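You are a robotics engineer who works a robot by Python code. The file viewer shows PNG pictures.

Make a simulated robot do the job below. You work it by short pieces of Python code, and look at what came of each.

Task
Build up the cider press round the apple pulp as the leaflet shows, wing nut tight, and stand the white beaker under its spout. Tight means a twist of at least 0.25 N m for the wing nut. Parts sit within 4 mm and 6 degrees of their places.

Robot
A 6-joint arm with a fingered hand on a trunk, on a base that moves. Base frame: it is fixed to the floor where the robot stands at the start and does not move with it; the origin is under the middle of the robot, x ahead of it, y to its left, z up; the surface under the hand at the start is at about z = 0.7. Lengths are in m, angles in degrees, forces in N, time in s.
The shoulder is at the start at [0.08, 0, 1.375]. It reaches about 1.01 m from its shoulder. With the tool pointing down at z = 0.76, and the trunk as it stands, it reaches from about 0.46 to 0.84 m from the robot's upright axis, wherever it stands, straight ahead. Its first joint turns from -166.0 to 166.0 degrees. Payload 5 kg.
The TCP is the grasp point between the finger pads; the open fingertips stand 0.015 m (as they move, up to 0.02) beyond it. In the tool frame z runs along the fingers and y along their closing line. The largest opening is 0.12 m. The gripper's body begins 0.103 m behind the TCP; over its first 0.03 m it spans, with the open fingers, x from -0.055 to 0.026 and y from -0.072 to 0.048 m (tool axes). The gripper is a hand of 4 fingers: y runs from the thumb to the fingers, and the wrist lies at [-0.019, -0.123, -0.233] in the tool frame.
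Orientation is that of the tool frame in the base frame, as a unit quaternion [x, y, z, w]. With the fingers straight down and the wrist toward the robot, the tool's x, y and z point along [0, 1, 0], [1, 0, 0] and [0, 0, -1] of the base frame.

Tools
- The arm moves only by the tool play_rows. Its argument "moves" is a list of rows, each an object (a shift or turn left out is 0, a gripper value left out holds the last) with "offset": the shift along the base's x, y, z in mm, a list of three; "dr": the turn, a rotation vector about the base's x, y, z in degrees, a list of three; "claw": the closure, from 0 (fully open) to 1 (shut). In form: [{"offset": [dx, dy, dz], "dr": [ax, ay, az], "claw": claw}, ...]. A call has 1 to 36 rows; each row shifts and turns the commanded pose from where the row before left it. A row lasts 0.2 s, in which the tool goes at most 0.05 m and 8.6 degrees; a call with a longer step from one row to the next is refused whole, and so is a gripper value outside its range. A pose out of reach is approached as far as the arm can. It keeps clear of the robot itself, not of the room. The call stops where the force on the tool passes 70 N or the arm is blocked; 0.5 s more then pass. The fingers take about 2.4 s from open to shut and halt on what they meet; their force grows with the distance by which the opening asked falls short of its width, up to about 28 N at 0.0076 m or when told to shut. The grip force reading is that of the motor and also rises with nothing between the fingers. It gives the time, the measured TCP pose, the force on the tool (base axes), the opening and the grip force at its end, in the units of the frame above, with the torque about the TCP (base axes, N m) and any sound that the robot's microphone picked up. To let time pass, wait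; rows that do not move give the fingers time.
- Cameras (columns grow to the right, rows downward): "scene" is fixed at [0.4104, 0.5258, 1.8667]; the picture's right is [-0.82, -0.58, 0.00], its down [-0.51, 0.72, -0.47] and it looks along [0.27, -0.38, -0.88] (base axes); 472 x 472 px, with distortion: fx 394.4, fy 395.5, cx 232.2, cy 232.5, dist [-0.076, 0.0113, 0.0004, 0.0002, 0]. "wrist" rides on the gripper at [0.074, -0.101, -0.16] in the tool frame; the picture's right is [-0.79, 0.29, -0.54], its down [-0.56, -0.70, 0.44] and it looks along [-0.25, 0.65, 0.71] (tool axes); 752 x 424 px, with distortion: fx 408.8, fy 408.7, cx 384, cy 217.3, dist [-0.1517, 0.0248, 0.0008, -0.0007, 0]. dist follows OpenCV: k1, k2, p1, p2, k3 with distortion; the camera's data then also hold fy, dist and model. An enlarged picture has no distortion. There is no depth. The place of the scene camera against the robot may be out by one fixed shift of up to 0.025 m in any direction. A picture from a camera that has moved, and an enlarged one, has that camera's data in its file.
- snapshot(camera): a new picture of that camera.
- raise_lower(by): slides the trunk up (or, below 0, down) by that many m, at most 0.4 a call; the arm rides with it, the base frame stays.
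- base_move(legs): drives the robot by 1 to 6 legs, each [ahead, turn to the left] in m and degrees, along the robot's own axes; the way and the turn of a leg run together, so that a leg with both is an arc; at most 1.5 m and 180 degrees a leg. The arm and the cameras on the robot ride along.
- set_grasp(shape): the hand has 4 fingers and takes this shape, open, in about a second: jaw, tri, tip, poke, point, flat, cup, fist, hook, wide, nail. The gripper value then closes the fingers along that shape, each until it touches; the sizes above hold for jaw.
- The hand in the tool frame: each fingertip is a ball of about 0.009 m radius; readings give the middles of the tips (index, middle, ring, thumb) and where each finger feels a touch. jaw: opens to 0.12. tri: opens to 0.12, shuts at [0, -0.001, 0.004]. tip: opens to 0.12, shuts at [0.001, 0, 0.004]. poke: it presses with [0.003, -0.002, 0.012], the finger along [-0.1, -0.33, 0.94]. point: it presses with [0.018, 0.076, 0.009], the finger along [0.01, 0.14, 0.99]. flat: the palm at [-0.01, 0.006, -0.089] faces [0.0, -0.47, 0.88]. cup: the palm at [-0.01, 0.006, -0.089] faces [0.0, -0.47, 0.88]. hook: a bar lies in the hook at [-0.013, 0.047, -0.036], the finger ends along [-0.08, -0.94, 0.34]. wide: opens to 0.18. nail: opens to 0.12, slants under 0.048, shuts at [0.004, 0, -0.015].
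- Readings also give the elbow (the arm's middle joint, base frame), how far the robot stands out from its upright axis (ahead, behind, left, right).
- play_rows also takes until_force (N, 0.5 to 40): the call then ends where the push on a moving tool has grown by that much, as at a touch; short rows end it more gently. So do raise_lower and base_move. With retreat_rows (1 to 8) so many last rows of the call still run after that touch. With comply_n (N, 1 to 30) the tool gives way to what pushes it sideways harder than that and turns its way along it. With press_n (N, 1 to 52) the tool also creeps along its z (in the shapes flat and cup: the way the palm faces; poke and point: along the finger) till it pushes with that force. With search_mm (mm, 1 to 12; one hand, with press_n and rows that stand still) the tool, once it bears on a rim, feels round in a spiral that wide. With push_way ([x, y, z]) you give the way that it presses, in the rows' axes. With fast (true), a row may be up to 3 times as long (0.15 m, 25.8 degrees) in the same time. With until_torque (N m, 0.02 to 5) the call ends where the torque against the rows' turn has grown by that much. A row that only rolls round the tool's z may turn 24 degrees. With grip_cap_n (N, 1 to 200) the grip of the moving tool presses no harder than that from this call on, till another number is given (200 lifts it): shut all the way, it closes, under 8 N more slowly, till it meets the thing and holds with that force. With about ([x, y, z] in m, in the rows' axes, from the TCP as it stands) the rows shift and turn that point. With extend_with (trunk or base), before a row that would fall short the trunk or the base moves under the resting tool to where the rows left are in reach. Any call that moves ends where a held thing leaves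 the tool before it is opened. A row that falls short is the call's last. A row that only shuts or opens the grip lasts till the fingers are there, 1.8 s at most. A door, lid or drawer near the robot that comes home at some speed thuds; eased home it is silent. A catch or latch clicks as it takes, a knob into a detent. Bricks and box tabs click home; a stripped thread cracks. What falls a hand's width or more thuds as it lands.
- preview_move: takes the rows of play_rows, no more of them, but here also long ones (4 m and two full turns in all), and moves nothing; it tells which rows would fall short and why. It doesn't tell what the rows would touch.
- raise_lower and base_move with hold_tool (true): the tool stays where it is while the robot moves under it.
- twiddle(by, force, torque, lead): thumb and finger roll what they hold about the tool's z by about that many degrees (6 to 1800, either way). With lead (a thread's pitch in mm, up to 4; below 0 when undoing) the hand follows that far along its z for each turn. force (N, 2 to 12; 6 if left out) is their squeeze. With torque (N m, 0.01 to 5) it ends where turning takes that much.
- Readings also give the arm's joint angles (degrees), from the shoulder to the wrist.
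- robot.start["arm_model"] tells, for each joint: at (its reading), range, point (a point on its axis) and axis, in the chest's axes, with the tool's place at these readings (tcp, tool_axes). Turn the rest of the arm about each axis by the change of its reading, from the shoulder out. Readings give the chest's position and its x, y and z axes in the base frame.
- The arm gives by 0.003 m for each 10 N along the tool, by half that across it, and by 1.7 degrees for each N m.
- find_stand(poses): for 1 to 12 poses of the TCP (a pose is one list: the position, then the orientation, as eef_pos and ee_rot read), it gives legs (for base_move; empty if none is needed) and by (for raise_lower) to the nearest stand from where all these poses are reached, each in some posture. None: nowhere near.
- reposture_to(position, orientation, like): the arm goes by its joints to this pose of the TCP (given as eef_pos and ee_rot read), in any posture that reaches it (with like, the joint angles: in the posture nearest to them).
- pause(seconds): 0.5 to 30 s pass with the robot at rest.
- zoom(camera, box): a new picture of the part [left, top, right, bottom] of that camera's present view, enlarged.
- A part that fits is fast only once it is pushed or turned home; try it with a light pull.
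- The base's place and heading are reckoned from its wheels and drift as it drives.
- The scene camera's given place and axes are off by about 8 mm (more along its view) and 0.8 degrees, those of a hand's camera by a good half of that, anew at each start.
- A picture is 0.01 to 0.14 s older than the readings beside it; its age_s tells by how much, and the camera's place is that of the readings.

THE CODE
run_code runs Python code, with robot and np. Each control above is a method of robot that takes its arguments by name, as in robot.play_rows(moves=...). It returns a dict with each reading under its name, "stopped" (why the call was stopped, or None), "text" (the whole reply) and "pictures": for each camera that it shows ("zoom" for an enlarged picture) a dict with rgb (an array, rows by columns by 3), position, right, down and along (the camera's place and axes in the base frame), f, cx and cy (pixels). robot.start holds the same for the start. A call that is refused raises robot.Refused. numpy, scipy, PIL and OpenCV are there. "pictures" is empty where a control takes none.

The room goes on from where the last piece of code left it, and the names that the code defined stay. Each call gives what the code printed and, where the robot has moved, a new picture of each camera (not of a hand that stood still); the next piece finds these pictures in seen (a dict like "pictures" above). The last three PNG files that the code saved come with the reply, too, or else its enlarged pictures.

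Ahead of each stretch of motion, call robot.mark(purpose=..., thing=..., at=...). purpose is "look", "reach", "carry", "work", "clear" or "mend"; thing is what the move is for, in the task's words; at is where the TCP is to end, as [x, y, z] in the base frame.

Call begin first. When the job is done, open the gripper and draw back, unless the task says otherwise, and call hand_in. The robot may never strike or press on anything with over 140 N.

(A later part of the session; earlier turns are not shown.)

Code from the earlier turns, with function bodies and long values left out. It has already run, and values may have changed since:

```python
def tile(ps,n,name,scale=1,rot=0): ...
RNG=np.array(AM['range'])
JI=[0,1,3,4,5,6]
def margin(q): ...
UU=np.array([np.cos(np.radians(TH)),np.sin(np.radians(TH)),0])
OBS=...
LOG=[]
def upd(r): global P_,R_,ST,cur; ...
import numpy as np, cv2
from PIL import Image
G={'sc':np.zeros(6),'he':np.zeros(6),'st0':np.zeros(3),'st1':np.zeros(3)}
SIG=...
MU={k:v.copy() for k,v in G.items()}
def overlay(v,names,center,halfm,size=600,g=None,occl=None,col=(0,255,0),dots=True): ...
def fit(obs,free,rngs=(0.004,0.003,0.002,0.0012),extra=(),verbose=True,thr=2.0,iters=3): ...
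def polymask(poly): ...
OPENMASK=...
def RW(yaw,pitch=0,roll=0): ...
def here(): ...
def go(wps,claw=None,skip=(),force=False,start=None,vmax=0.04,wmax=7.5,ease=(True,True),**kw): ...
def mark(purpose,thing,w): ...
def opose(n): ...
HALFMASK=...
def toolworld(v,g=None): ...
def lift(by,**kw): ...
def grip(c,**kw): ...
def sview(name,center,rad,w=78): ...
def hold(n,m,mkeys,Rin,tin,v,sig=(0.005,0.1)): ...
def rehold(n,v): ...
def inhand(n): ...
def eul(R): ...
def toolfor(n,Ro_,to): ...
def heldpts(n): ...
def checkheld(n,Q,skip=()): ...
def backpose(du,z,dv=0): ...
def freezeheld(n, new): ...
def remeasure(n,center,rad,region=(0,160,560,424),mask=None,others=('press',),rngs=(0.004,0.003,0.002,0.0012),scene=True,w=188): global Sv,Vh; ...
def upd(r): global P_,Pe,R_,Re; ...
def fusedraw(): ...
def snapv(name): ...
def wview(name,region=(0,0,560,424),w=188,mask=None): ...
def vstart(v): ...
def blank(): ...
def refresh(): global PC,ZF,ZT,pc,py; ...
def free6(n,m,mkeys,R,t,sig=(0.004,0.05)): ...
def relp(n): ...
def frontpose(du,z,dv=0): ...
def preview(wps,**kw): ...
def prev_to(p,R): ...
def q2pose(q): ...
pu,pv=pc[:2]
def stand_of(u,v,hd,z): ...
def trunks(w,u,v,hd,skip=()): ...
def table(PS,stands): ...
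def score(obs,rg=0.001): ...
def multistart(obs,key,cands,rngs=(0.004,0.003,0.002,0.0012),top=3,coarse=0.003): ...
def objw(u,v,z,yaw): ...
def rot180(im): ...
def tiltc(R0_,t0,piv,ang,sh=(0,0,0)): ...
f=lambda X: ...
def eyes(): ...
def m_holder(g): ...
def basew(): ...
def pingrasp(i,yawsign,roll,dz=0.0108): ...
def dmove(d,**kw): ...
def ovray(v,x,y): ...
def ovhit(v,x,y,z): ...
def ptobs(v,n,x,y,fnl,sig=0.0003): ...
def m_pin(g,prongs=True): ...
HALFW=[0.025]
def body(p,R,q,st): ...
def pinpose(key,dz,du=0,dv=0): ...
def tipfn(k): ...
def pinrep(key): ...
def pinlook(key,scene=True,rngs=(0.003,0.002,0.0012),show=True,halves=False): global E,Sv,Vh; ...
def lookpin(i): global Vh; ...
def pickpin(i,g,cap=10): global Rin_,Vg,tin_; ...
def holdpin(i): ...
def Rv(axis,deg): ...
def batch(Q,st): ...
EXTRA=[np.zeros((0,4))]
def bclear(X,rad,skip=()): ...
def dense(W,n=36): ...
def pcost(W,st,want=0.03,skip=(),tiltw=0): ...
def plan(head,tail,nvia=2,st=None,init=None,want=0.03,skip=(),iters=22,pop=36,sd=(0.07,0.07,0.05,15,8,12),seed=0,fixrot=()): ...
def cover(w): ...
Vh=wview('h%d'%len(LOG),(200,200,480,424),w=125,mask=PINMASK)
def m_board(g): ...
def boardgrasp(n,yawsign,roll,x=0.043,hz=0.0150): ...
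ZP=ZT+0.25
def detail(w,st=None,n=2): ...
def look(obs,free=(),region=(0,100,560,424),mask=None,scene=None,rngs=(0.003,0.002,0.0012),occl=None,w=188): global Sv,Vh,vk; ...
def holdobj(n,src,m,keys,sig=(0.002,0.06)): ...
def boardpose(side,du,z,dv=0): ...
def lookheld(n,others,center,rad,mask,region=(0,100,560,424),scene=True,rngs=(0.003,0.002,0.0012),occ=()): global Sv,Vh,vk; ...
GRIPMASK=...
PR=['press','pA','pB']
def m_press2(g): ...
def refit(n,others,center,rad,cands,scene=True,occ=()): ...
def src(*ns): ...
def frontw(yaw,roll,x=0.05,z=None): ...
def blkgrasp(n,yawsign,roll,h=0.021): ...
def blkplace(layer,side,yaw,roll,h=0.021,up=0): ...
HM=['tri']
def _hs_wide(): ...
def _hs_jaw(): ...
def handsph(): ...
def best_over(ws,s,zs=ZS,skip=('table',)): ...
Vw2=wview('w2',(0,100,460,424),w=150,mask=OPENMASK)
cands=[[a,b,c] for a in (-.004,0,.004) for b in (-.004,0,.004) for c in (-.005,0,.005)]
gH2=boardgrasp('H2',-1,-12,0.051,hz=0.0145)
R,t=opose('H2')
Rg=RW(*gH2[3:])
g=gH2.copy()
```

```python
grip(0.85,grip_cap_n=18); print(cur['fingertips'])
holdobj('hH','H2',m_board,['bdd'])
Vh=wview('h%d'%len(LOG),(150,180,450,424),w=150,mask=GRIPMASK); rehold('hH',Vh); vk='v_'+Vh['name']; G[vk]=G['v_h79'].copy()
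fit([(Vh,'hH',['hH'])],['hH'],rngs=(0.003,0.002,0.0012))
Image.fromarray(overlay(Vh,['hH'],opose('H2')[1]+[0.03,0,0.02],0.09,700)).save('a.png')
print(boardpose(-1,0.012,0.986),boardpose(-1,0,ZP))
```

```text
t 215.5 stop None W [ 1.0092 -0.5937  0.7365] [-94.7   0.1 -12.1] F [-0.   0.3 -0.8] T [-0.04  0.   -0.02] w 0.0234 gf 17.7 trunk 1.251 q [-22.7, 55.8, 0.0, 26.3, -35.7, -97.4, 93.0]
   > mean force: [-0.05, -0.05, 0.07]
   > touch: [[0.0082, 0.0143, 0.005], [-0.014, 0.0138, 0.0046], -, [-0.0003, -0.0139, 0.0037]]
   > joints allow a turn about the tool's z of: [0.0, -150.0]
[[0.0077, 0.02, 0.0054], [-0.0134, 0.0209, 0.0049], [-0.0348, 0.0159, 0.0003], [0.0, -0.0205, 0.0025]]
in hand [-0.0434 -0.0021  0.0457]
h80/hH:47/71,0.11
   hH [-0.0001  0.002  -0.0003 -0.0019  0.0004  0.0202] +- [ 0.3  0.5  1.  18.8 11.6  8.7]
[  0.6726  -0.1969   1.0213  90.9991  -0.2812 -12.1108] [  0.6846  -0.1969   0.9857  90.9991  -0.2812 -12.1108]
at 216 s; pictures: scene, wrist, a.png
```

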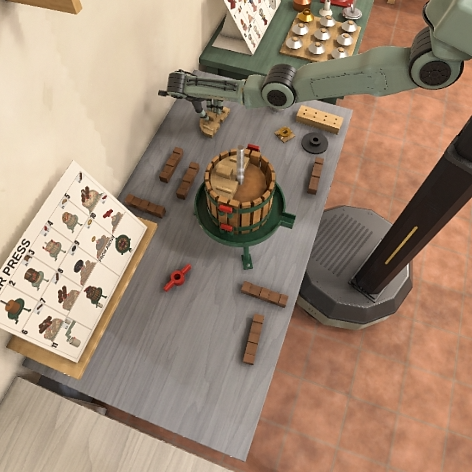

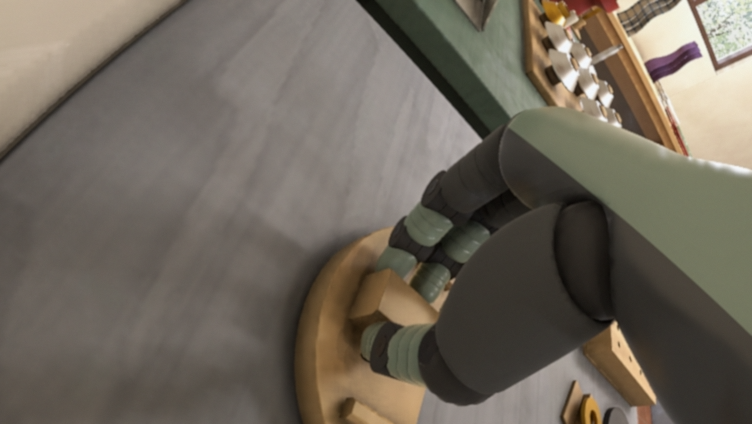

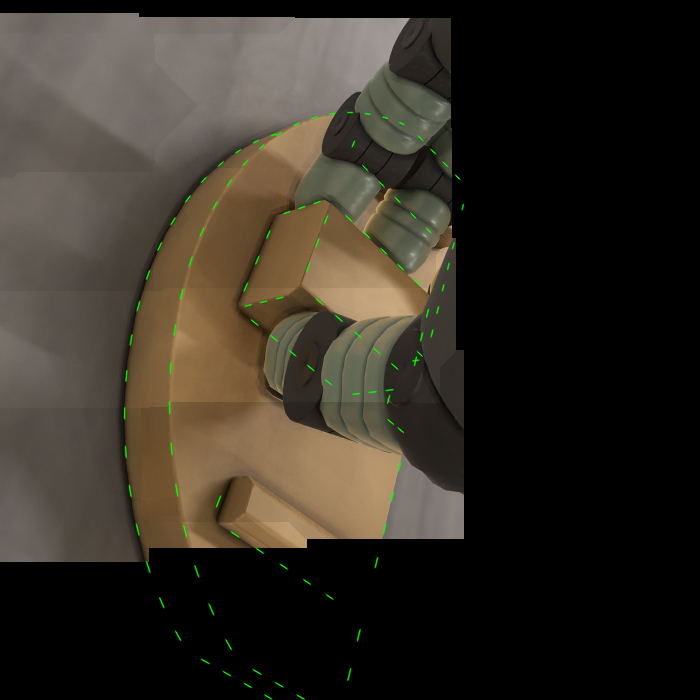

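```python
HALFW[0]=0.02
def setextra(n,r=0.004,k=40):
    H=heldpts(n); idx=[0]
    for _ in range(k-1): idx.append(np.min(np.linalg.norm(H[:,None]-H[idx][None],axis=2),1).argmax())
    EXTRA[0]=np.c_[H[idx],np.full(k,r)]
setextra('hH',0.0,30)
wA=boardpose(-1,0.012,0.988)
for z in (1.42,1.45,1.48):
    st=ST[:3]+(z,); h=here()+[0,0,z-ST[3],0,0,0]; print(z)
    Wz=plan([h],[wA+[-0.015,-0.02,0.012,-4,0,0],wA],nvia=2,st=st,init=[[0.93,-0.54,1.0,-20,0,-8],[0.76,-0.40,1.04,60,0,-8]],want=0.03,iters=14)
    print(np.round(batch([wA],st)[0]))
```

```text
1.42
cost 77.5 over 0.003 margin 3.4 q6max -97 clear mm [ 33  66 104 145 157 171 181 191 201 200 175 147 120  81  46  37   3  13] spindle
[[  0.927  -0.539   1.056 -21.929   4.349  -5.696]
 [  0.766  -0.39    1.056  56.955   4.107 -13.856]]
[[ -53.    7.    0.  133.   27. -108.  -47.]]
1.45
cost 70.2 over 0.003 margin 4.3 q6max -97 clear mm [ 33  54  81 113 126 136 148 163 176 198 173 140 112  72  47  39   8  12] spindle
[[  0.952  -0.516   1.082 -19.663   0.096 -11.087]
 [  0.722  -0.371   1.062  57.628  -0.197  -9.857]]
[[ -53.    4.    0.  130.   26. -103.  -50.]]
1.48
cost 66.5 over 0.003 margin 3.7 q6max -97 clear mm [ 33  53  79 108 124 133 132 125 110  90  73  52  40  35  33  32  18  13] spindle
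[[  0.947  -0.391   0.991 -24.342  -8.495 -11.953]
 [  0.683  -0.365   1.054  61.991  -2.77  -11.009]]
[[-53.   1.   0. 127.  25. -98. -52.]]
at 216 s; pictures: none, as the robot has not moved
```

```python
z=1.43; st=ST[:3]+(z,); h=here()+[0,0,z-ST[3],0,0,0]
wA=boardpose(-1,0.014,0.988)
Wz=plan([h],[wA+[-0.018,-0.045,0.010,-6,0,0],wA],nvia=3,st=st,init=[[0.95,-0.53,0.97,-45,0,-10],[0.84,-0.45,1.01,15,0,-10],[0.70,-0.36,1.035,65,0,-11]],want=0.03,iters=25,fixrot=(4,))
Q=dense([h]+Wz,40); q=batch(Q,st)[0]; print(np.round(q[::3]))
```

```text
cost 71.7 over 0.003 margin 3.5 q6max -91 clear mm [ 33  41  59  83  80  97 127 121 106  95  87  83  69  63  45  34  13  13] spindle
[[  1.033  -0.55    0.964 -49.371   0.    -10.904]
 [  0.932  -0.38    1.005 -17.943   0.     -7.219]
 [  0.769  -0.367   1.057  56.908   0.    -14.335]]
[[ -23.   56.    0.   26.  -36.  -97.   93.]
 [ -24.   48.    0.   44.  -39.  -96.   75.]
 [ -25.   42.    0.   59.  -38.  -94.   58.]
 [ -26.   37.    0.   70.  -35.  -91.   44.]
 [ -32.   31.    0.   85.  -32.  -93.   35.]
 [ -39.   25.    0.   99.  -29.  -97.   29.]
 [ -40.   19.    0.  110.  -23.  -98.   17.]
 [ -39.   16.    0.  119.  -15.  -99.    2.]
 [ -36.   13.    0.  126.   -5. -101.  -12.]
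 [ -34.   10.    0.  132.    5. -104.  -26.]
 [ -30.    8.    0.  137.   16. -107.  -38.]
 [ -32.    4.    0.  142.   25. -111.  -44.]
 [ -45.    0.    0.  143.   25. -110.  -44.]
 [ -53.    6.    0.  132.   26. -106.  -48.]]
at 216 s; pictures: none, as the robot has not moved
```

```python
RNG[3,1]=139
z=1.49; st=ST[:3]+(z,); h=here()+[0,0,z-ST[3],0,0,0]
Wz=plan([h],[wA+[-0.018,-0.04,0.010,-6,0,0],wA],nvia=3,st=st,init=[[0.97,-0.53,1.0,-50,0,-10],[0.86,-0.43,1.02,10,0,-10],[0.72,-0.35,1.04,62,0,-12]],want=0.03,iters=25,fixrot=(4,))
Q=dense([h]+Wz,40); q=batch(Q,st)[0]; print(np.round(q[::3]))
mark('carry','half board',boardpose(-1,0,ZP))
lift(z-ST[3]); preview(Wz)
```

```text
cost 73.0 over 0.003 margin 3.1 q6max -86 clear mm [ 33  52  75 101 105 123 169 163 154 135 110  90  65  43  38  30  11  14] spindle
[[  1.007  -0.538   0.987 -49.504   0.    -12.396]
 [  0.894  -0.487   0.993 -15.837   0.     -8.542]
 [  0.701  -0.33    1.057  68.967   0.     -0.172]]
[[ -23.   56.    0.   26.  -36.  -97.   93.]
 [ -25.   46.    0.   47.  -39.  -98.   76.]
 [ -26.   39.    0.   60.  -39.  -95.   62.]
 [ -28.   34.    0.   71.  -37.  -91.   48.]
 [ -28.   24.    0.   87.  -32.  -89.   34.]
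 [ -29.   13.    0.  105.  -24.  -87.   20.]
 [ -28.    6.    0.  115.  -14.  -86.    7.]
 [ -26.    1.    0.  123.   -2.  -87.   -7.]
 [ -23.   -0.    0.  128.   11.  -92.  -20.]
 [ -22.   -0.    0.  130.   21.  -98.  -30.]
 [ -24.    1.    0.  132.   29. -105.  -37.]
 [ -28.    1.    0.  133.   34. -109.  -42.]
 [ -44.   -5.    0.  136.   26. -101.  -48.]
 [ -53.    0.    0.  127.   25.  -96.  -53.]]
t 219.1 stop None W [ 1.0106 -0.5931  0.9751] [-94.7  -0.  -12.1] F [-0.5  0.9 -0.8] T [ 0.02 -0.01 -0.01] w 0.0239 gf 18.1 trunk 1.487 q [-22.7, 55.5, 0.0, 27.2, -35.7, -97.9, 92.6]
   > touch: [[0.0081, 0.0141, 0.0039], [-0.0142, 0.0147, 0.0054], -, [0.0, -0.0144, 0.0029]]
every row is in reach
fingertips at the last pose, as now bent (base frame): [[0.692, -0.001, 1.018], [0.712, 0.006, 1.022], [0.732, 0.006, 1.031], [0.71, -0.039, 1.021]]
at 219 s; pictures: scene, wrist
```

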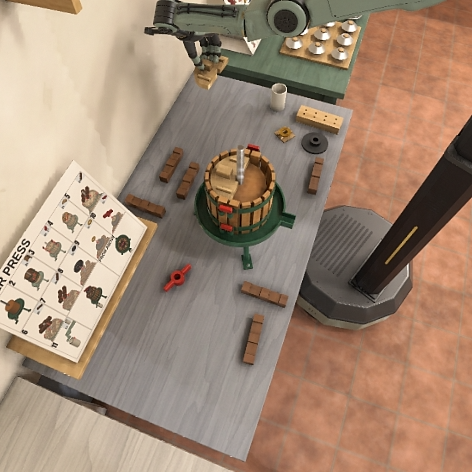

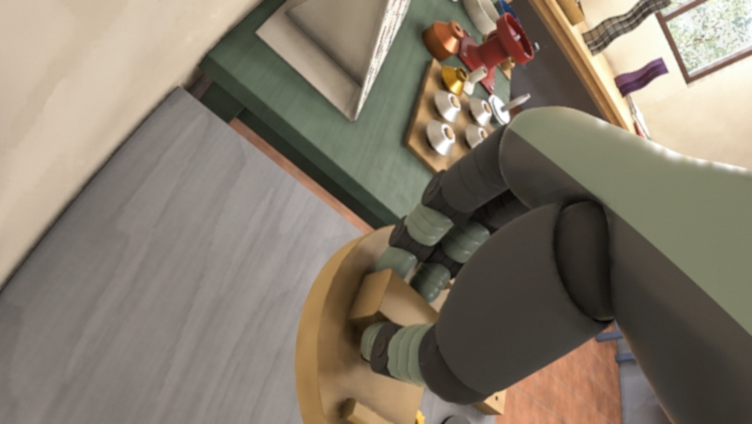

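```python
Vh=wview('h%d'%len(LOG),(150,180,450,424),w=150,mask=GRIPMASK); rehold('hH',Vh); vk='v_'+Vh['name']
fit([(Vh,'hH',['hH'])],['hH'],rngs=(0.003,0.002,0.0012)); blank()
wA=boardpose(-1,0.014,0.989); print(wA)
Wz=[Wz[0]+[0,0,0.005,0,0,0],Wz[1]+[0,0,0.012,0,0,0],np.r_[Wz[2][:5],-6],wA+[-0.018,-0.04,0.010,-6,0,0],wA]
setextra('hH',0.0,30)
Q=dense([here()]+Wz,40); q,ov,X,rad,_,_=batch(Q,ST); print(np.round(bclear(X,rad)[0]*1e3),q[:,3].max(),q[:,5].min())
```

```text
h81/hH:47/72,0.20
   hH [-0.0004  0.0019 -0.0003  0.0002  0.0318  0.0048] +- [ 0.3  0.5  1.  18.7 12.3  8.5]
[  0.6703  -0.1969   1.0242  90.1585   0.0167 -13.9135]
[ 31.  39.  48.  58.  69.  80.  92. 105. 105. 105. 108. 120. 139. 160. 181. 180. 170. 161. 155. 146. 138. 125. 114. 105.  97.  90.  79.  64.  52.  45.  41.
  38.  38.  34.  32.  26.   2.  15.  14.   8.] 138.03479217665833 -106.26178677666289
at 219 s; pictures: z.png
```

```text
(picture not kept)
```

```python
wA=boardpose(-1,0.021,0.989)
Wz=Wz[:3]+[wA+[-0.012,-0.04,0.010,-4,0,2],wA]
Q=dense([here()]+Wz,60); q,ov,X,rad,_,_=batch(Q,ST); print(np.round(bclear(X,rad)[0]*1e3)[-16:],q[:,3].max(),q[:,5].min())
r=preview(Wz)
if r['text'].startswith('every row'):
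    RNG[3,1]=147
    go(Wz,force=True)
    Vh=wview('h%d'%len(LOG),(0,0,560,424),mask=GRIPMASK)
    multistart([(Vh,k,PR+['hH']) for k in PR],'st3',cands)
    lookheld('hH',PR+['pH1'],[pu,pv,0.98],0.11,GRIPMASK,region=(0,0,560,424))
```

```text
[44. 42. 40. 38. 39. 37. 34. 33. 31. 26. 10.  5. 18. 16. 13.  9.] 137.00122425315328 -106.5376295543329
every row is in reach
fingertips at the last pose, as now bent (base frame): [[0.685, -0.003, 1.019], [0.706, 0.004, 1.023], [0.725, 0.004, 1.033], [0.703, -0.04, 1.022]]
rows 28 joint margin 8.8 min elbow 33 max dq 10 clear (0.018, 'spindle', 27)  [] qend [-55.  -2.   0. 129.  23. -94. -52.]
t 225.2 stop None W [ 0.6609 -0.1964  1.0258] [ 89.9  -0.1 -13.9] F [ 0.3  0.1 -1.4] T [ 0.03  0.08 -0.02] w 0.0246 gf 18.0 trunk 1.488 q [-54.8, -1.6, 0.0, 129.3, 22.8, -94.7, -51.6]
   > touch: [[0.0079, 0.0138, 0.0039], [-0.014, 0.0133, 0.0031], -, [0.0, -0.0142, 0.0034]]
   > joints allow a turn about the tool's z of: [120.0, -30.0]
   err [-2.4  0.5  1.6] [-0.28 -0.16 -0.02]
  start [ 0.     0.    -0.005] -> [-0.0053  0.0053  0.0076] 87.9
  start [0 0 0] -> [-0.0053  0.0053  0.0076] 87.9
  start [0.    0.    0.005] -> [-0.0053  0.0053  0.0079] 88.4
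h82/hH:49/73,0.18 h82/press:85/147,0.22 h82/pA:6/147,0.34 h82/pB:31/183,0.25 h82/pH1:11/46,0.16 s/hH:77/125,0.23
   v_h82 [ 0.0001  0.0002 -0.0001 -0.0002  0.0001  0.    ] +- [0.4 0.4 0.4 1.3 1.2 1.2]
   hH [-0.0009  0.002   0.0004 -0.0153  0.0379  0.0001] +- [0.2 0.3 0.4 9.1 8.1 3.8]
hH ypr [179.59  -0.34  -0.63] rel mm [-24.4   3.  289.2]
at 225 s; pictures: scene, wrist, a.png
```

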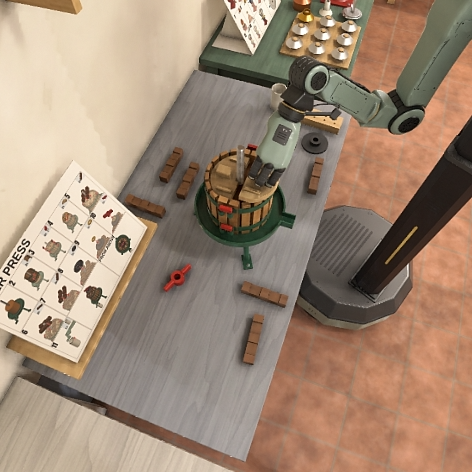

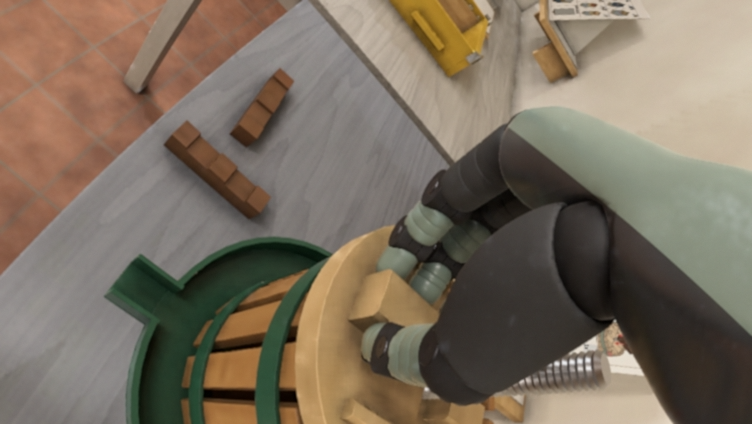

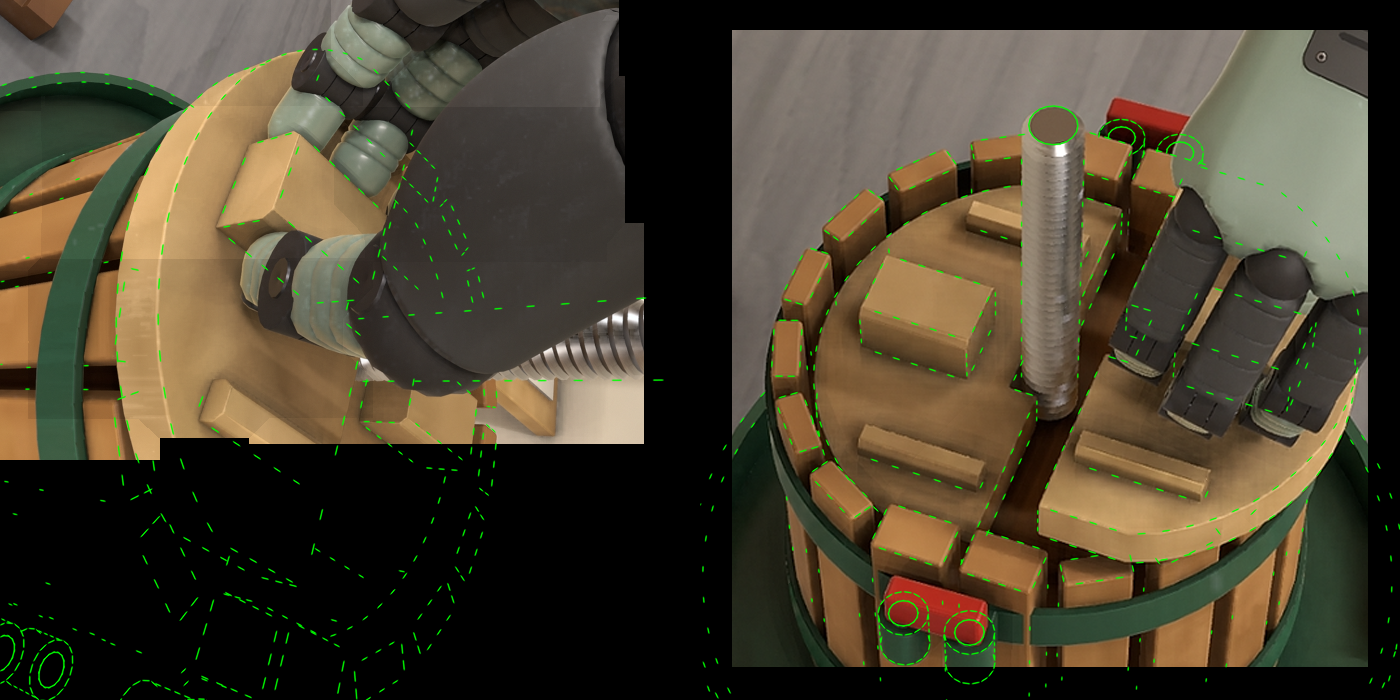

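```python
w1=boardpose(-1,0,0.985,dv=-0.0002); print(w1,vstart(Vh),here())
go([w1],start=vstart(Vh),until_force=4,force=True,vmax=0.02)
lookheld('hH',PR+['pH1'],[pu,pv,0.98],0.11,GRIPMASK,region=(0,100,620,424))
```

```text
[  0.6836  -0.1971   1.0207  89.6978  -0.7905 -14.2656] [  0.6606  -0.1947   1.0256  89.7988  -0.1619 -13.9262] [  0.6605  -0.1948   1.0258  89.7981  -0.1481 -13.9325]
rows 3 joint margin 15.5 min elbow 126 max dq 2 clear (0.0, 'spindle', 2)  [] qend [-53.   1.   0. 126.  23. -94. -54.]
t 226.5 stop None W [ 0.6848 -0.1979  1.0204] [ 89.9  -0.5 -13.8] F [-0.5 -0.2 -1.6] T [ 0.05  0.03 -0.01] w 0.0245 gf 17.8 trunk 1.488 q [-52.4, 0.6, 0.0, 125.9, 23.9, -94.7, -53.9]
   > touch: [[0.0077, 0.014, 0.0046], [-0.0143, 0.0142, 0.0036], -, [0.0001, -0.0139, 0.0032]]
   > joints allow a turn about the tool's z of: [130.0, -30.0]
   err [ 1.2 -0.8 -0.4] [0.16 0.25 0.47]
h83/hH:48/73,0.13 h83/press:85/125,0.18 h83/pA:6/145,0.29 h83/pB:83/224,0.21 h83/pH1:16/34,0.14 s/hH:67/119,0.27
   v_h83 [-0.0006  0.0006 -0.0001  0.0001 -0.0009 -0.001 ] +- [0.3 0.3 0.3 1.1 1.1 1.1]
   hH [-0.0005  0.0018 -0.0002 -0.0002  0.0489 -0.006 ] +- [0.2 0.3 0.4 8.5 8.8 4.8]
hH ypr [179.72  -1.05   0.66] rel mm [ -1.6  -0.8 283.7]
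at 227 s; pictures: scene, wrist, a.png
```

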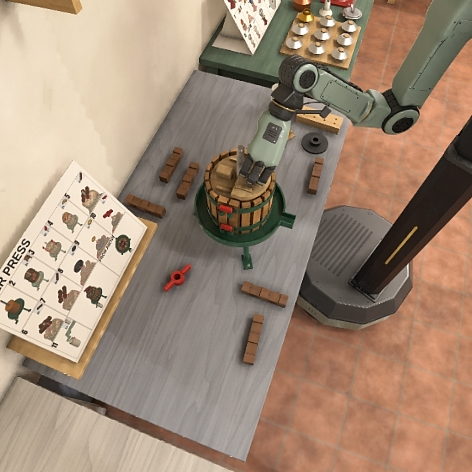

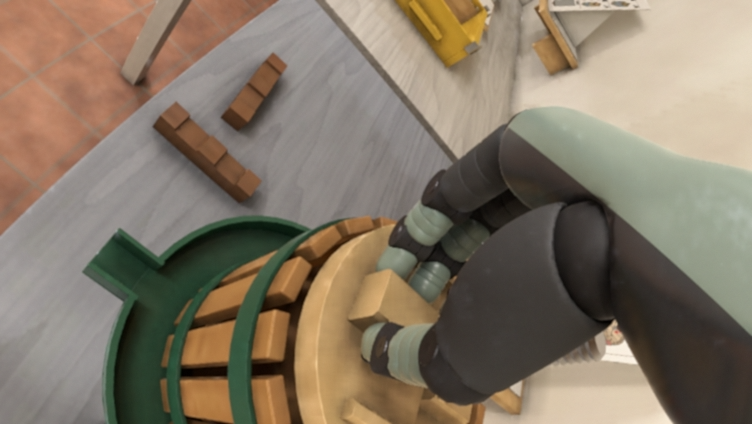

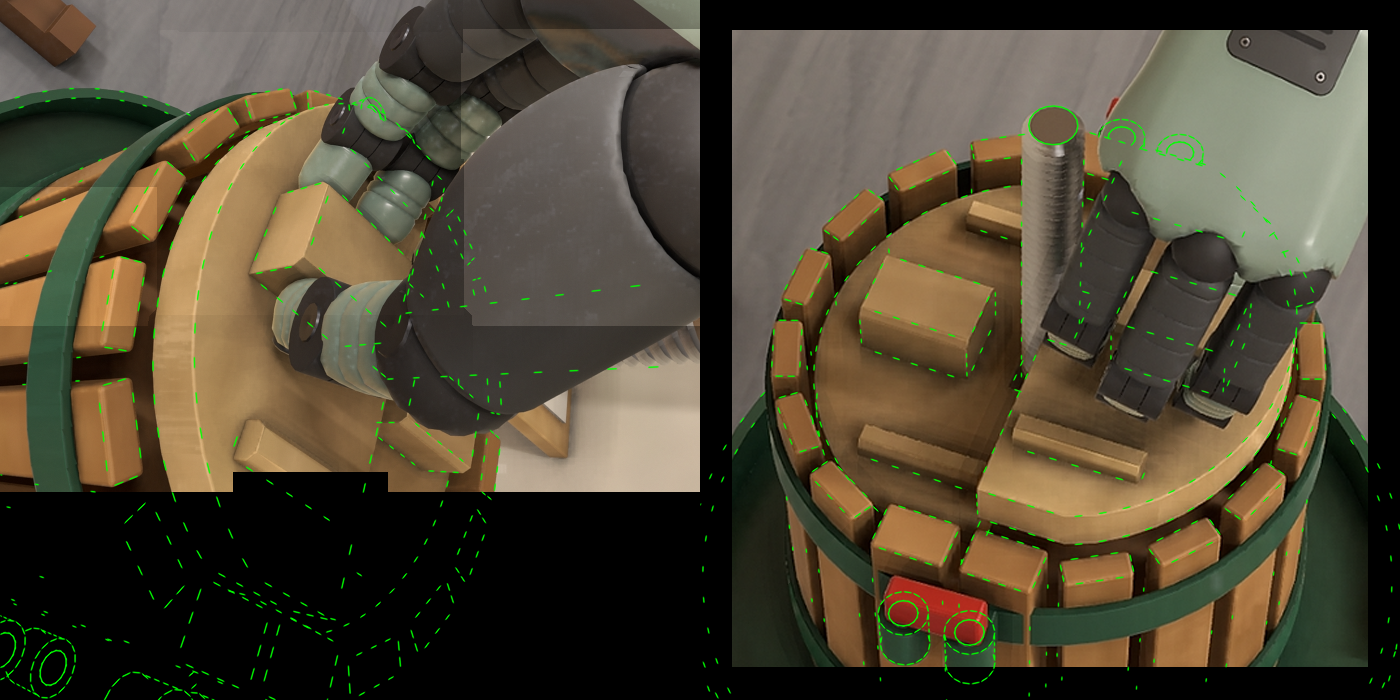

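```python
w1=boardpose(-1,0,0.979); w2=boardpose(-1,-0.0002,ZP-0.003)
go([w1,w2],start=vstart(Vh),until_force=5,force=True)
lookheld('hH',PR+['pH1'],[pu,pv,0.97],0.11,GRIPMASK,region=(0,100,620,424))
```

```text
rows 3 joint margin 13.8 min elbow 122 max dq 3 clear (-0.001, 'basket', 2)  [] qend [-53.  -3.   0. 122.  24. -87. -57.]
t 228.8 stop stopped in row 3: the force on the tool changed by as much as was asked; the commanded pose now lies on the row's line, as far along as the tool got W [ 0.684  -0.1967  0.9861] [ 89.7  -0.1 -15.3] F [0.6 0.9 0.3] T [-0.01  0.02 -0.02] w 0.0253 gf 17.8 trunk 1.488 q [-52.9, -2.7, 0.0, 122.7, 23.2, -87.3, -56.9]
   > touch: [[0.0076, 0.0139, 0.0046], [-0.0134, 0.0142, 0.004], -, [0.0003, -0.014, 0.0026]]
   > joints allow a turn about the tool's z of: [140.0, -40.0]
   > stopped in row 3: the force on the tool changed by as much as was asked; the commanded pose now lies on the row's line, as far along as the tool got
   err [-0.4  0.   3.4] [ 0.19 -0.19 -0.42]
h84/hH:20/37,0.18 h84/press:84/123,0.17 h84/pA:10/146,0.29 h84/pB:69/217,0.18 h84/pH1:17/45,0.25 s/hH:46/86,0.29
   v_h84 [-0.      0.0004  0.0002 -0.0001 -0.0003 -0.0002] +- [0.3 0.3 0.3 1.1 1.1 1.1]
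   hH [-0.0002  0.0018  0.0001 -0.0142  0.0431 -0.0124] +- [ 0.2  0.3  0.4 13.9  9.7  5.3]
hH ypr [-179.79    0.78   -0.49] rel mm [ -1.    1.5 250.9]
at 229 s; pictures: scene, wrist, a.png
```

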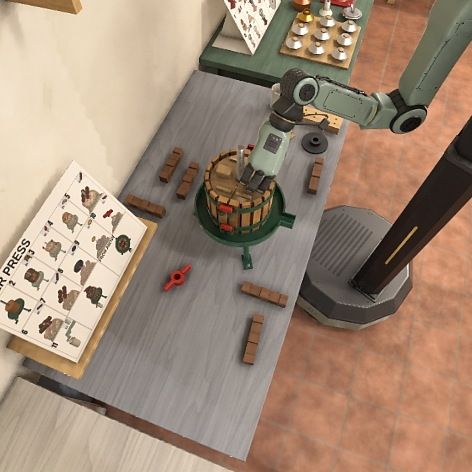

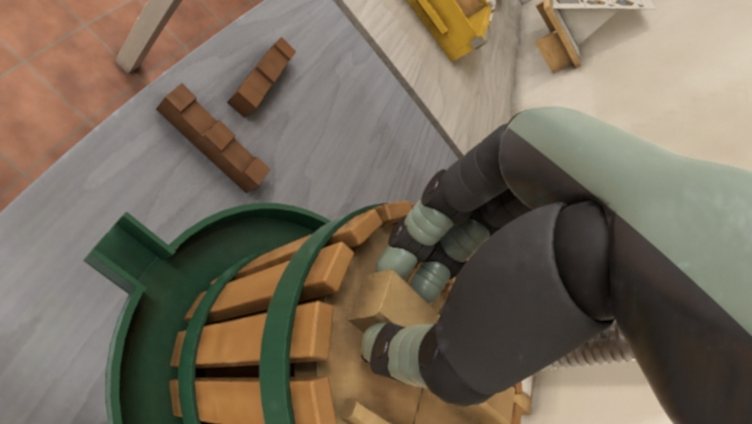

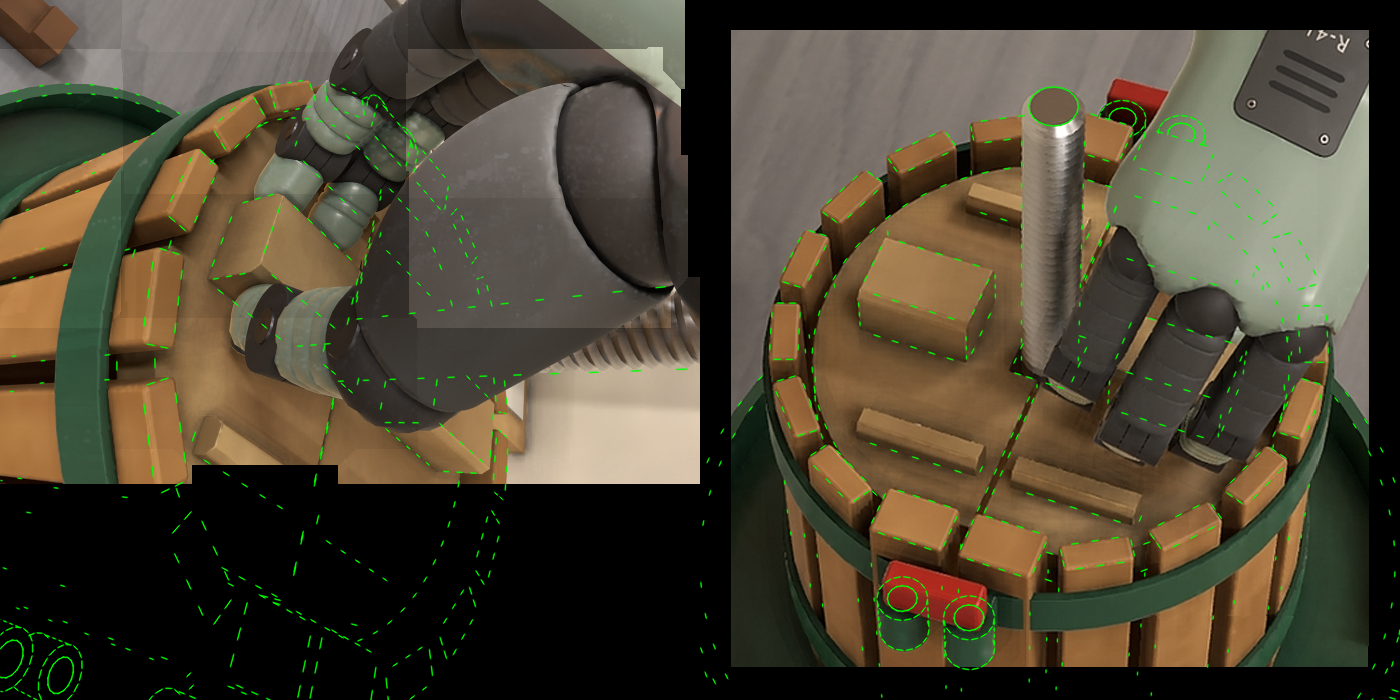

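```python
R1,t1=opose('hH'); free6('pH2',m_board,['bdd'],R1,t1,sig=(0.002,0.03))
mark('clear','half board',here()+[0,0,0.08,0,0,0])
grip(0.67); EXTRA[0]=np.zeros((0,4))
HM[0]='wide'; HALFW[0]=0.079
def zrange(w,skip=('basket','table'),st=None,m0=3):
    st=st or ST; ok=[]
    for z in np.arange(1.08,1.561,0.01):
        q,ov,X,rad,_,_=batch([w],st[:3]+(z,)); c=min(bclear(X[:,:20],rad[:20])[0][0]-0.01,bclear(X[:,20:],rad[20:],skip)[0][0])
        if ov[0]==0 and margin(q[0])>m0 and q[0,3]<138 and q[0,3]>22 and c>0.003: ok.append(round(z,2))
    return (float(ok[0]),float(ok[-1])) if ok else None
for r in (-20,-24,-28): print(r,'B5',zrange(blkgrasp('B5',90,r)),'B4',zrange(blkgrasp('B4',90,r)),'L1l',zrange(blkplace(1,1,0,r,up=0.005)),zrange(blkplace(1,1,0,r,up=0.035)))
for r in (4,8,12): print(r,'B5',zrange(blkgrasp('B5',90,r)),'B4',zrange(blkgrasp('B4',90,r)),'L1r',zrange(blkplace(1,-1,0,r,up=0.005)),zrange(blkplace(1,-1,0,r,up=0.035)))
for n in ('B1','B2','B3'):
  for y in (90,0,-90):
    w=blkgrasp(n,y,0)
    if abs(w[3]-y)<45: print(n,y,[(r,zrange(blkgrasp(n,y,r))) for r in (-24,-15,0,8)])
print('L2b',[(r,zrange(blkplace(2,1,90,r,up=0.02))) for r in (0,4,8)]); print('L2f',[(r,zrange(blkplace(2,-1,90,r,up=0.02))) for r in (-12,-16,-20,-24)])
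print('L3l',[(r,zrange(blkplace(3,1,0,r,up=0.02))) for r in (0,-10,-20)]); print('L3r',[(r,zrange(blkplace(3,-1,0,r,up=0.02))) for r in (-20,-10,0,8)])
```

```text
t 230.3 stop None W [ 0.6841 -0.1966  0.9863] [ 89.8   0.  -15.4] F [-0.1  0.5  0.9] T [-0.01  0.02  0.01] w 0.0405 gf 0.1 trunk 1.488 q [-52.9, -2.7, 0.0, 122.8, 23.2, -87.2, -57.0]
   > mean force: [0.23, 0.31, 0.19]
   > joints allow a turn about the tool's z of: [140.0, -40.0]
-20 B5 (1.08, 1.33) B4 (1.11, 1.43) L1l (1.42, 1.56) (1.45, 1.56)
-24 B5 (1.08, 1.35) B4 (1.12, 1.44) L1l (1.42, 1.56) (1.45, 1.56)
-28 B5 (1.08, 1.36) B4 (1.13, 1.45) L1l (1.43, 1.56) (1.46, 1.56)
4 B5 (1.08, 1.1) B4 (1.08, 1.3) L1r (1.36, 1.56) (1.39, 1.56)
8 B5 None B4 (1.08, 1.27) L1r (1.35, 1.56) (1.38, 1.56)
12 B5 None B4 (1.08, 1.23) L1r (1.34, 1.56) (1.37, 1.56)
B1 90 [(-24, (1.1, 1.45)), (-15, (1.1, 1.45)), (0, (1.19, 1.42)), (8, (1.21, 1.39))]
B1 -90 [(-24, None), (-15, None), (0, None), (8, None)]
B2 0 [(-24, (1.23, 1.39)), (-15, (1.2, 1.44)), (0, (1.14, 1.5)), (8, (1.1, 1.52))]
B3 90 [(-24, None), (-15, None), (0, (1.53, 1.56)), (8, (1.46, 1.56))]
B3 -90 [(-24, (1.47, 1.56)), (-15, (1.45, 1.56)), (0, (1.56, 1.56)), (8, None)]
L2b [(0, (1.43, 1.56)), (4, (1.44, 1.56)), (8, (1.45, 1.56))]
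L2f [(-12, (1.4, 1.56)), (-16, (1.39, 1.56)), (-20, (1.37, 1.56)), (-24, (1.37, 1.56))]
L3l [(0, (1.43, 1.56)), (-10, (1.46, 1.56)), (-20, (1.48, 1.56))]
L3r [(-20, (1.48, 1.56)), (-10, (1.46, 1.56)), (0, (1.44, 1.56)), (8, (1.41, 1.56))]
at 230 s; pictures: scene, wrist
```

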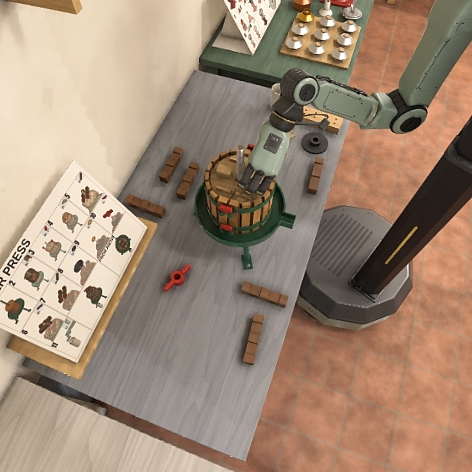

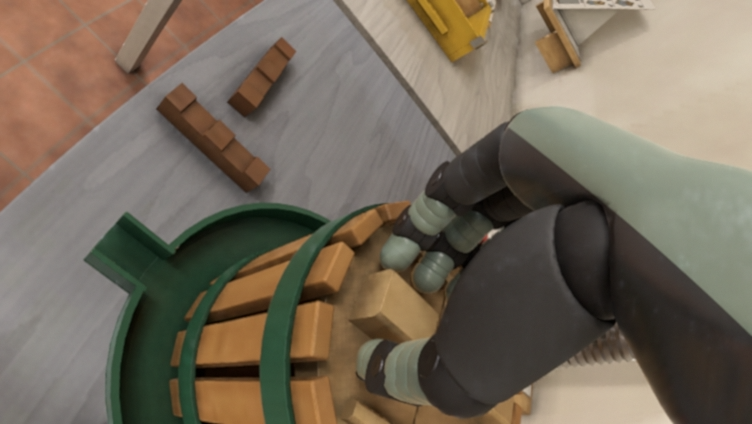

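```python
HM[0]='jaw'; HALFW[0]=0.03; RNG[3,1]=139
gB=blkgrasp('B4',90,-25); pre=gB+[0,-0.005,0.075+0.048,0,0,0]; h=here(); print(gB,pre)
W=plan([h,h+[-0.003,0,0.035,0,0,0]],[pre+[0,-0.015,0.04,0,0,0],pre],nvia=2,init=[[0.73,-0.31,1.05,88,0,-15],[0.88,-0.36,1.0,88,0,-20]],want=0.035,iters=22,fixrot=(4,))
r=preview(W)
Q=dense([h]+W,40); q=batch(Q,ST)[0]; print(np.round(q[::4]))
```

```text
[  0.9658  -0.2941   0.7178  92.0918   0.     -25.    ] [  0.9658  -0.2991   0.8408  92.0918   0.     -25.    ]
cost 27.1 over 0.000 margin 4.6 q6max -62 clear mm [  2  11  40  41  38  37  35  52  81 101 117 123 124 120 107  95  90  79] basket
[[  0.635  -0.221   1.036  96.257   0.    -11.885]
 [  0.83   -0.467   0.998  81.514   0.    -17.137]]
every row is in reach
fingertips at the last pose, as now bent (base frame): [[1.004, -0.02, 0.833], [1.023, -0.013, 0.842], [1.04, -0.007, 0.855], [1.028, -0.073, 0.838]]
[[ -53.   -3.    0.  123.   23.  -87.  -57.]
 [ -52.   -2.    0.  131.   27.  -99.  -55.]
 [ -44.   -5.    0.  134.   32. -103.  -61.]
 [ -30.   -4.    0.  133.   37. -106.  -69.]
 [ -17.   -1.    0.  127.   39. -107.  -76.]
 [ -10.    5.    0.  118.   39. -105.  -82.]
 [  -9.    9.    0.  109.   39. -101.  -85.]
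 [ -15.   14.    0.   99.   37.  -92.  -89.]
 [ -21.   19.    0.   85.   37.  -81.  -95.]
 [ -26.   23.    0.   71.   38.  -70. -101.]]
at 230 s; pictures: scene, wrist
```

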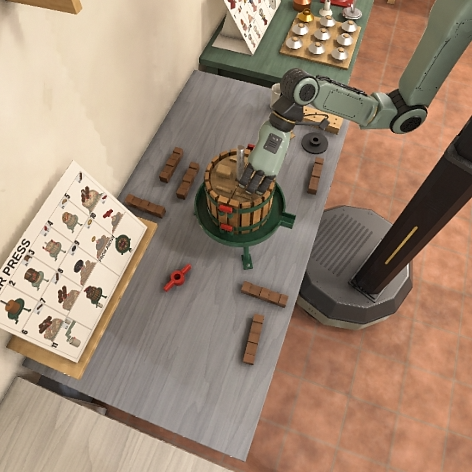

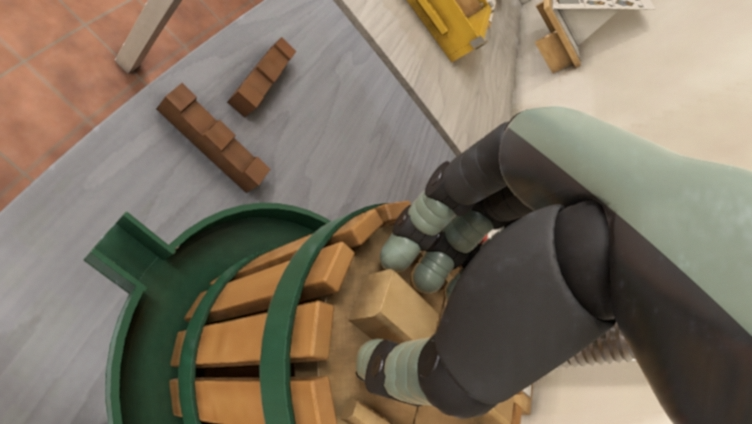

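```python
def show_path(W,st=None,h=None,skip=(),n=40):
    st=st or ST; Q=dense([here() if h is None else h]+list(W),n); q,ov,X,rad,_,_=batch(Q,st); c,nm=bclear(X,rad,skip); m=np.minimum(q[:,JI]-RNG[JI,0],RNG[JI,1]-q[:,JI]).min(1)
    print('clear',np.round(c[::2]*1e3).astype(int),nm[c.argmin()],'min %.0f'%(c.min()*1e3),'margin %.1f'%m.min(),'elb',np.round([q[:,3].min(),q[:,3].max()]),'q6',np.round([q[:,5].min(),q[:,5].max()]),'over',ov.max())
W=[h+[-0.004,0,0.035,0,0,0],[0.685,-0.27,1.045,90,0,-16],[0.79,-0.375,1.02,90,0,-19],[0.935,-0.345,0.915,91,0,-23],pre]
show_path(W)
mark('reach','block',gB)
RNG[3,1]=147
go(W,force=True)
upd(robot.set_grasp(shape='wide')); HM[0]='wide'; HALFW[0]=0.099; print(cur['text'])
```

```text
clear [ 2 10  4  1 11 29 44 38 38 43 52 62 63 65 72 77 79 82 83 73] spindle min -3 margin 4.8 elb [ 60. 134.] q6 [-104.  -62.] over 0.0
rows 16 joint margin 10.8 min elbow 60 max dq 9 clear (0.001, 'spindle', 2)  [] qend [ -28.   24.    0.   60.   40.  -62. -105.]
t 233.9 stop None W [ 0.9671 -0.3001  0.841 ] [ 91.9  -0.2 -24.8] F [ 0.6 -0.6  0.3] T [ 0.   -0.02 -0.01] w 0.0411 gf 0.1 trunk 1.488 q [-28.4, 24.2, 0.0, 60.3, 39.3, -62.4, -104.4]
   > joints allow a turn about the tool's z of: [60.0, -70.0]
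   err [ 1.3 -1.   0.2] [-0.19 -0.23  0.18]
t: 234.8
eef_pos: [1.0193, -0.0445, 0.8402]
ee_rot: [-0.141, 0.966, 0.03, 0.213]
ft_force: [-0.2, 0.4, 0.1]
wrist_torque: [0.03, -0.04, 0.01]
grip_width: 0.178
grasp_force: 0.0
shape: wide
fingertips: [[0.0068, 0.0956, -0.0159], [-0.0151, 0.097, -0.0175], [-0.0347, 0.0964, -0.019], [-0.0004, -0.0982, -0.0164]]
joint angles: [-28.4, 24.1, 0.0, 60.3, 39.4, -62.4, -104.6]
elbow: [0.6659, -0.3112, 1.1297]
trunk travel left (down, up): [-0.767, 0.073]
robot x, y, heading: [0.3957, -0.3797, -5.9]
stands out: [0.625, 0.296, 0.51, 0.338]
chest position: [0.399, -0.3808, 1.4881]
chest axes: [[0.9944, -0.1057, -0.0001], [0.1057, 0.9944, -0.0001], [0.0001, 0.0001, 1.0]]
at 235 s; pictures: scene, wrist
```

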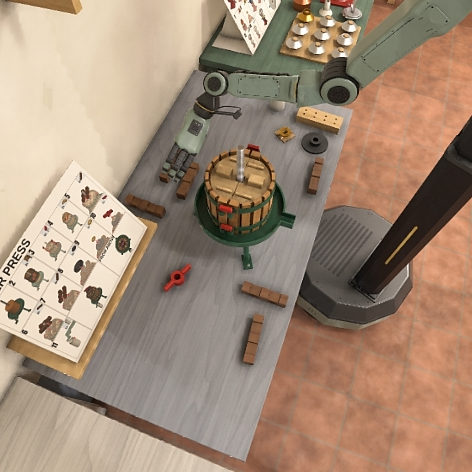

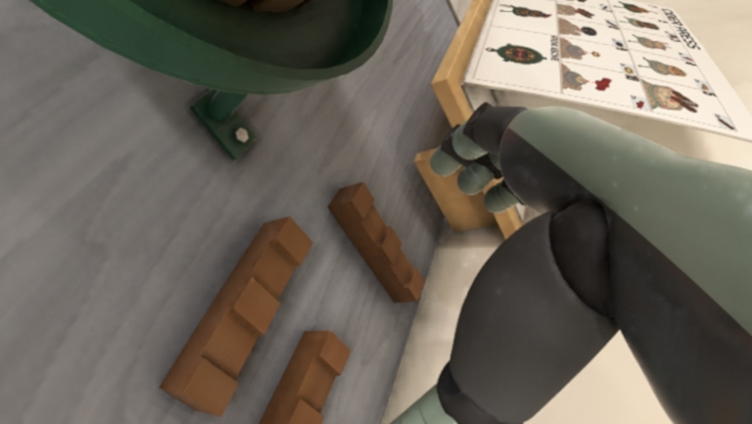

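```python
WIDEMASK=polymask([(425,150),(470,95),(752,130),(752,424),(380,424),(435,370),(455,290),(500,235),(425,175)])
for b in ('B4','B5','B6'): MU[b]=G[b].copy(); SIG[b]=np.array([0.001,0.001,0.01])
look(['B4','B5','B6','press'],free=['B4','B5','B6'],region=(100,0,460,424),mask=WIDEMASK,w=150)
Sv=sview('s',[pu,pv,0.97],0.10); fit([(Sv,k,['pH1','pH2']+PR) for k in ('pH1','pH2')],['pH1','pH2'],rngs=(0.002,0.0012)); relp('pH1'); relp('pH2')
tile([overlay(Vh,['B4','B5','B6'],[0.98,-0.28,0.71],0.14,800),overlay(Sv,['pH1','pH2'],[pu,pv,0.97],0.10,800,occl=['pH1','pH2']+PR)],2,'a.png')
```

```text
h87/B4:67/70,0.04 h87/B5:35/70,0.04 h87/B6:69/70,0.07 h87/press:30/147,0.08
   v_h87 [ 0.0003  0.0008 -0.      0.0009 -0.0001  0.0003] +- [0.4 0.6 0.5 1.6 1.4 1.6]
   B4 [ 0.9664 -0.2943 -1.5344] +- [0.3 0.5 3.7]
   B5 [ 1.0504 -0.3363 -1.5625] +- [0.5 0.5 6.6]
   B6 [ 1.062  -0.1474 -0.0433] +- [0.4 0.6 4.2]
s/pH1:81/88,0.14 s/pH2:75/86,0.17
   pH1 [-0.0005 -0.0005 -0.     -0.0016  0.0036  0.0019] +- [0.5 1.  1.5 6.9 8.4 4.9]
   pH2 [-0.0005 -0.0004 -0.0002 -0.0105  0.0114 -0.0067] +- [0.4 1.1 1.5 5.7 9.5 4.6]
pH1 ypr [-0.69  0.05 -0.19] rel mm [  0.2   0.4 250.2]
pH2 ypr [179.84   0.12   0.11] rel mm [ -1.5   1.1 250.7]
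at 235 s; pictures: a.png
```

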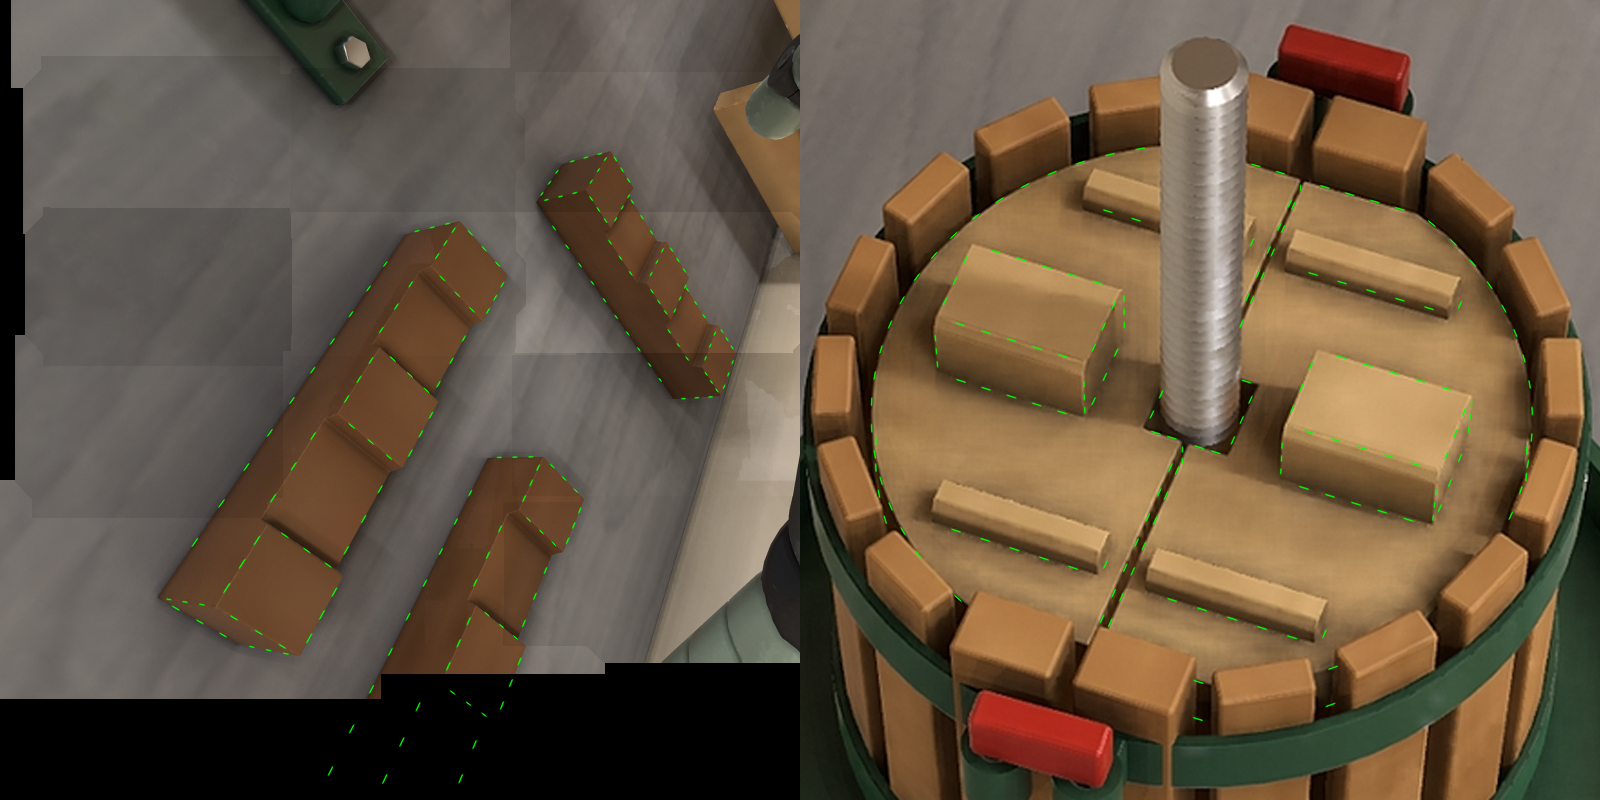

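```python
d0=vstart(Vh)-here()
lift(-0.052)
gB=blkgrasp('B4',90,-25); w=gB+[0,0,0.026,0,0,0]; HALFW[0]=0.088
show_path([w]); 
go([w],claw=0.13,start=here()+d0,vmax=0.025,skip=('table',))
print(cur['fingertips'],cur['grip_width'])
```

```text
t 236.0 stop None W [ 0.9672 -0.2989  0.7885] [ 91.9  -0.2 -24.9] F [ 0.1 -0.  -0.2] T [ 0.01 -0.    0.  ] w 0.1797 gf 0.1 trunk 1.435 q [-28.4, 24.1, 0.0, 60.3, 39.4, -62.3, -104.5]
clear [45 44 43 42 42 41 40 40 40 39 39 39 39 39 38 38 38 37 35 32] table min 31 margin 40.6 elb [48. 60.] q6 [-62. -55.] over 0.0
rows 4 joint margin 40.9 min elbow 48 max dq 4 clear (0.038, 'tray', 3)  [] qend [ -29.   27.    0.   48.   43.  -55. -112.]
t 237.3 stop None W [ 0.9652 -0.296   0.742 ] [ 91.9  -0.2 -24.9] F [-0.5  0.3 -0.1] T [-0.03  0.03  0.01] w 0.16 gf 0.1 trunk 1.435 q [-28.8, 26.6, 0.0, 48.3, 43.1, -54.9, -111.5]
   > joints allow a turn about the tool's z of: [50.0, -40.0]
   err [-0.7 -1.7 -1.8] [-0.19 -0.18  0.14]
[[0.0075, 0.0857, -0.0087], [-0.0134, 0.0884, -0.0079], [-0.0351, 0.0879, -0.0116], [-0.0003, -0.0887, -0.0093]] 0.16
at 237 s; pictures: scene, wrist
```

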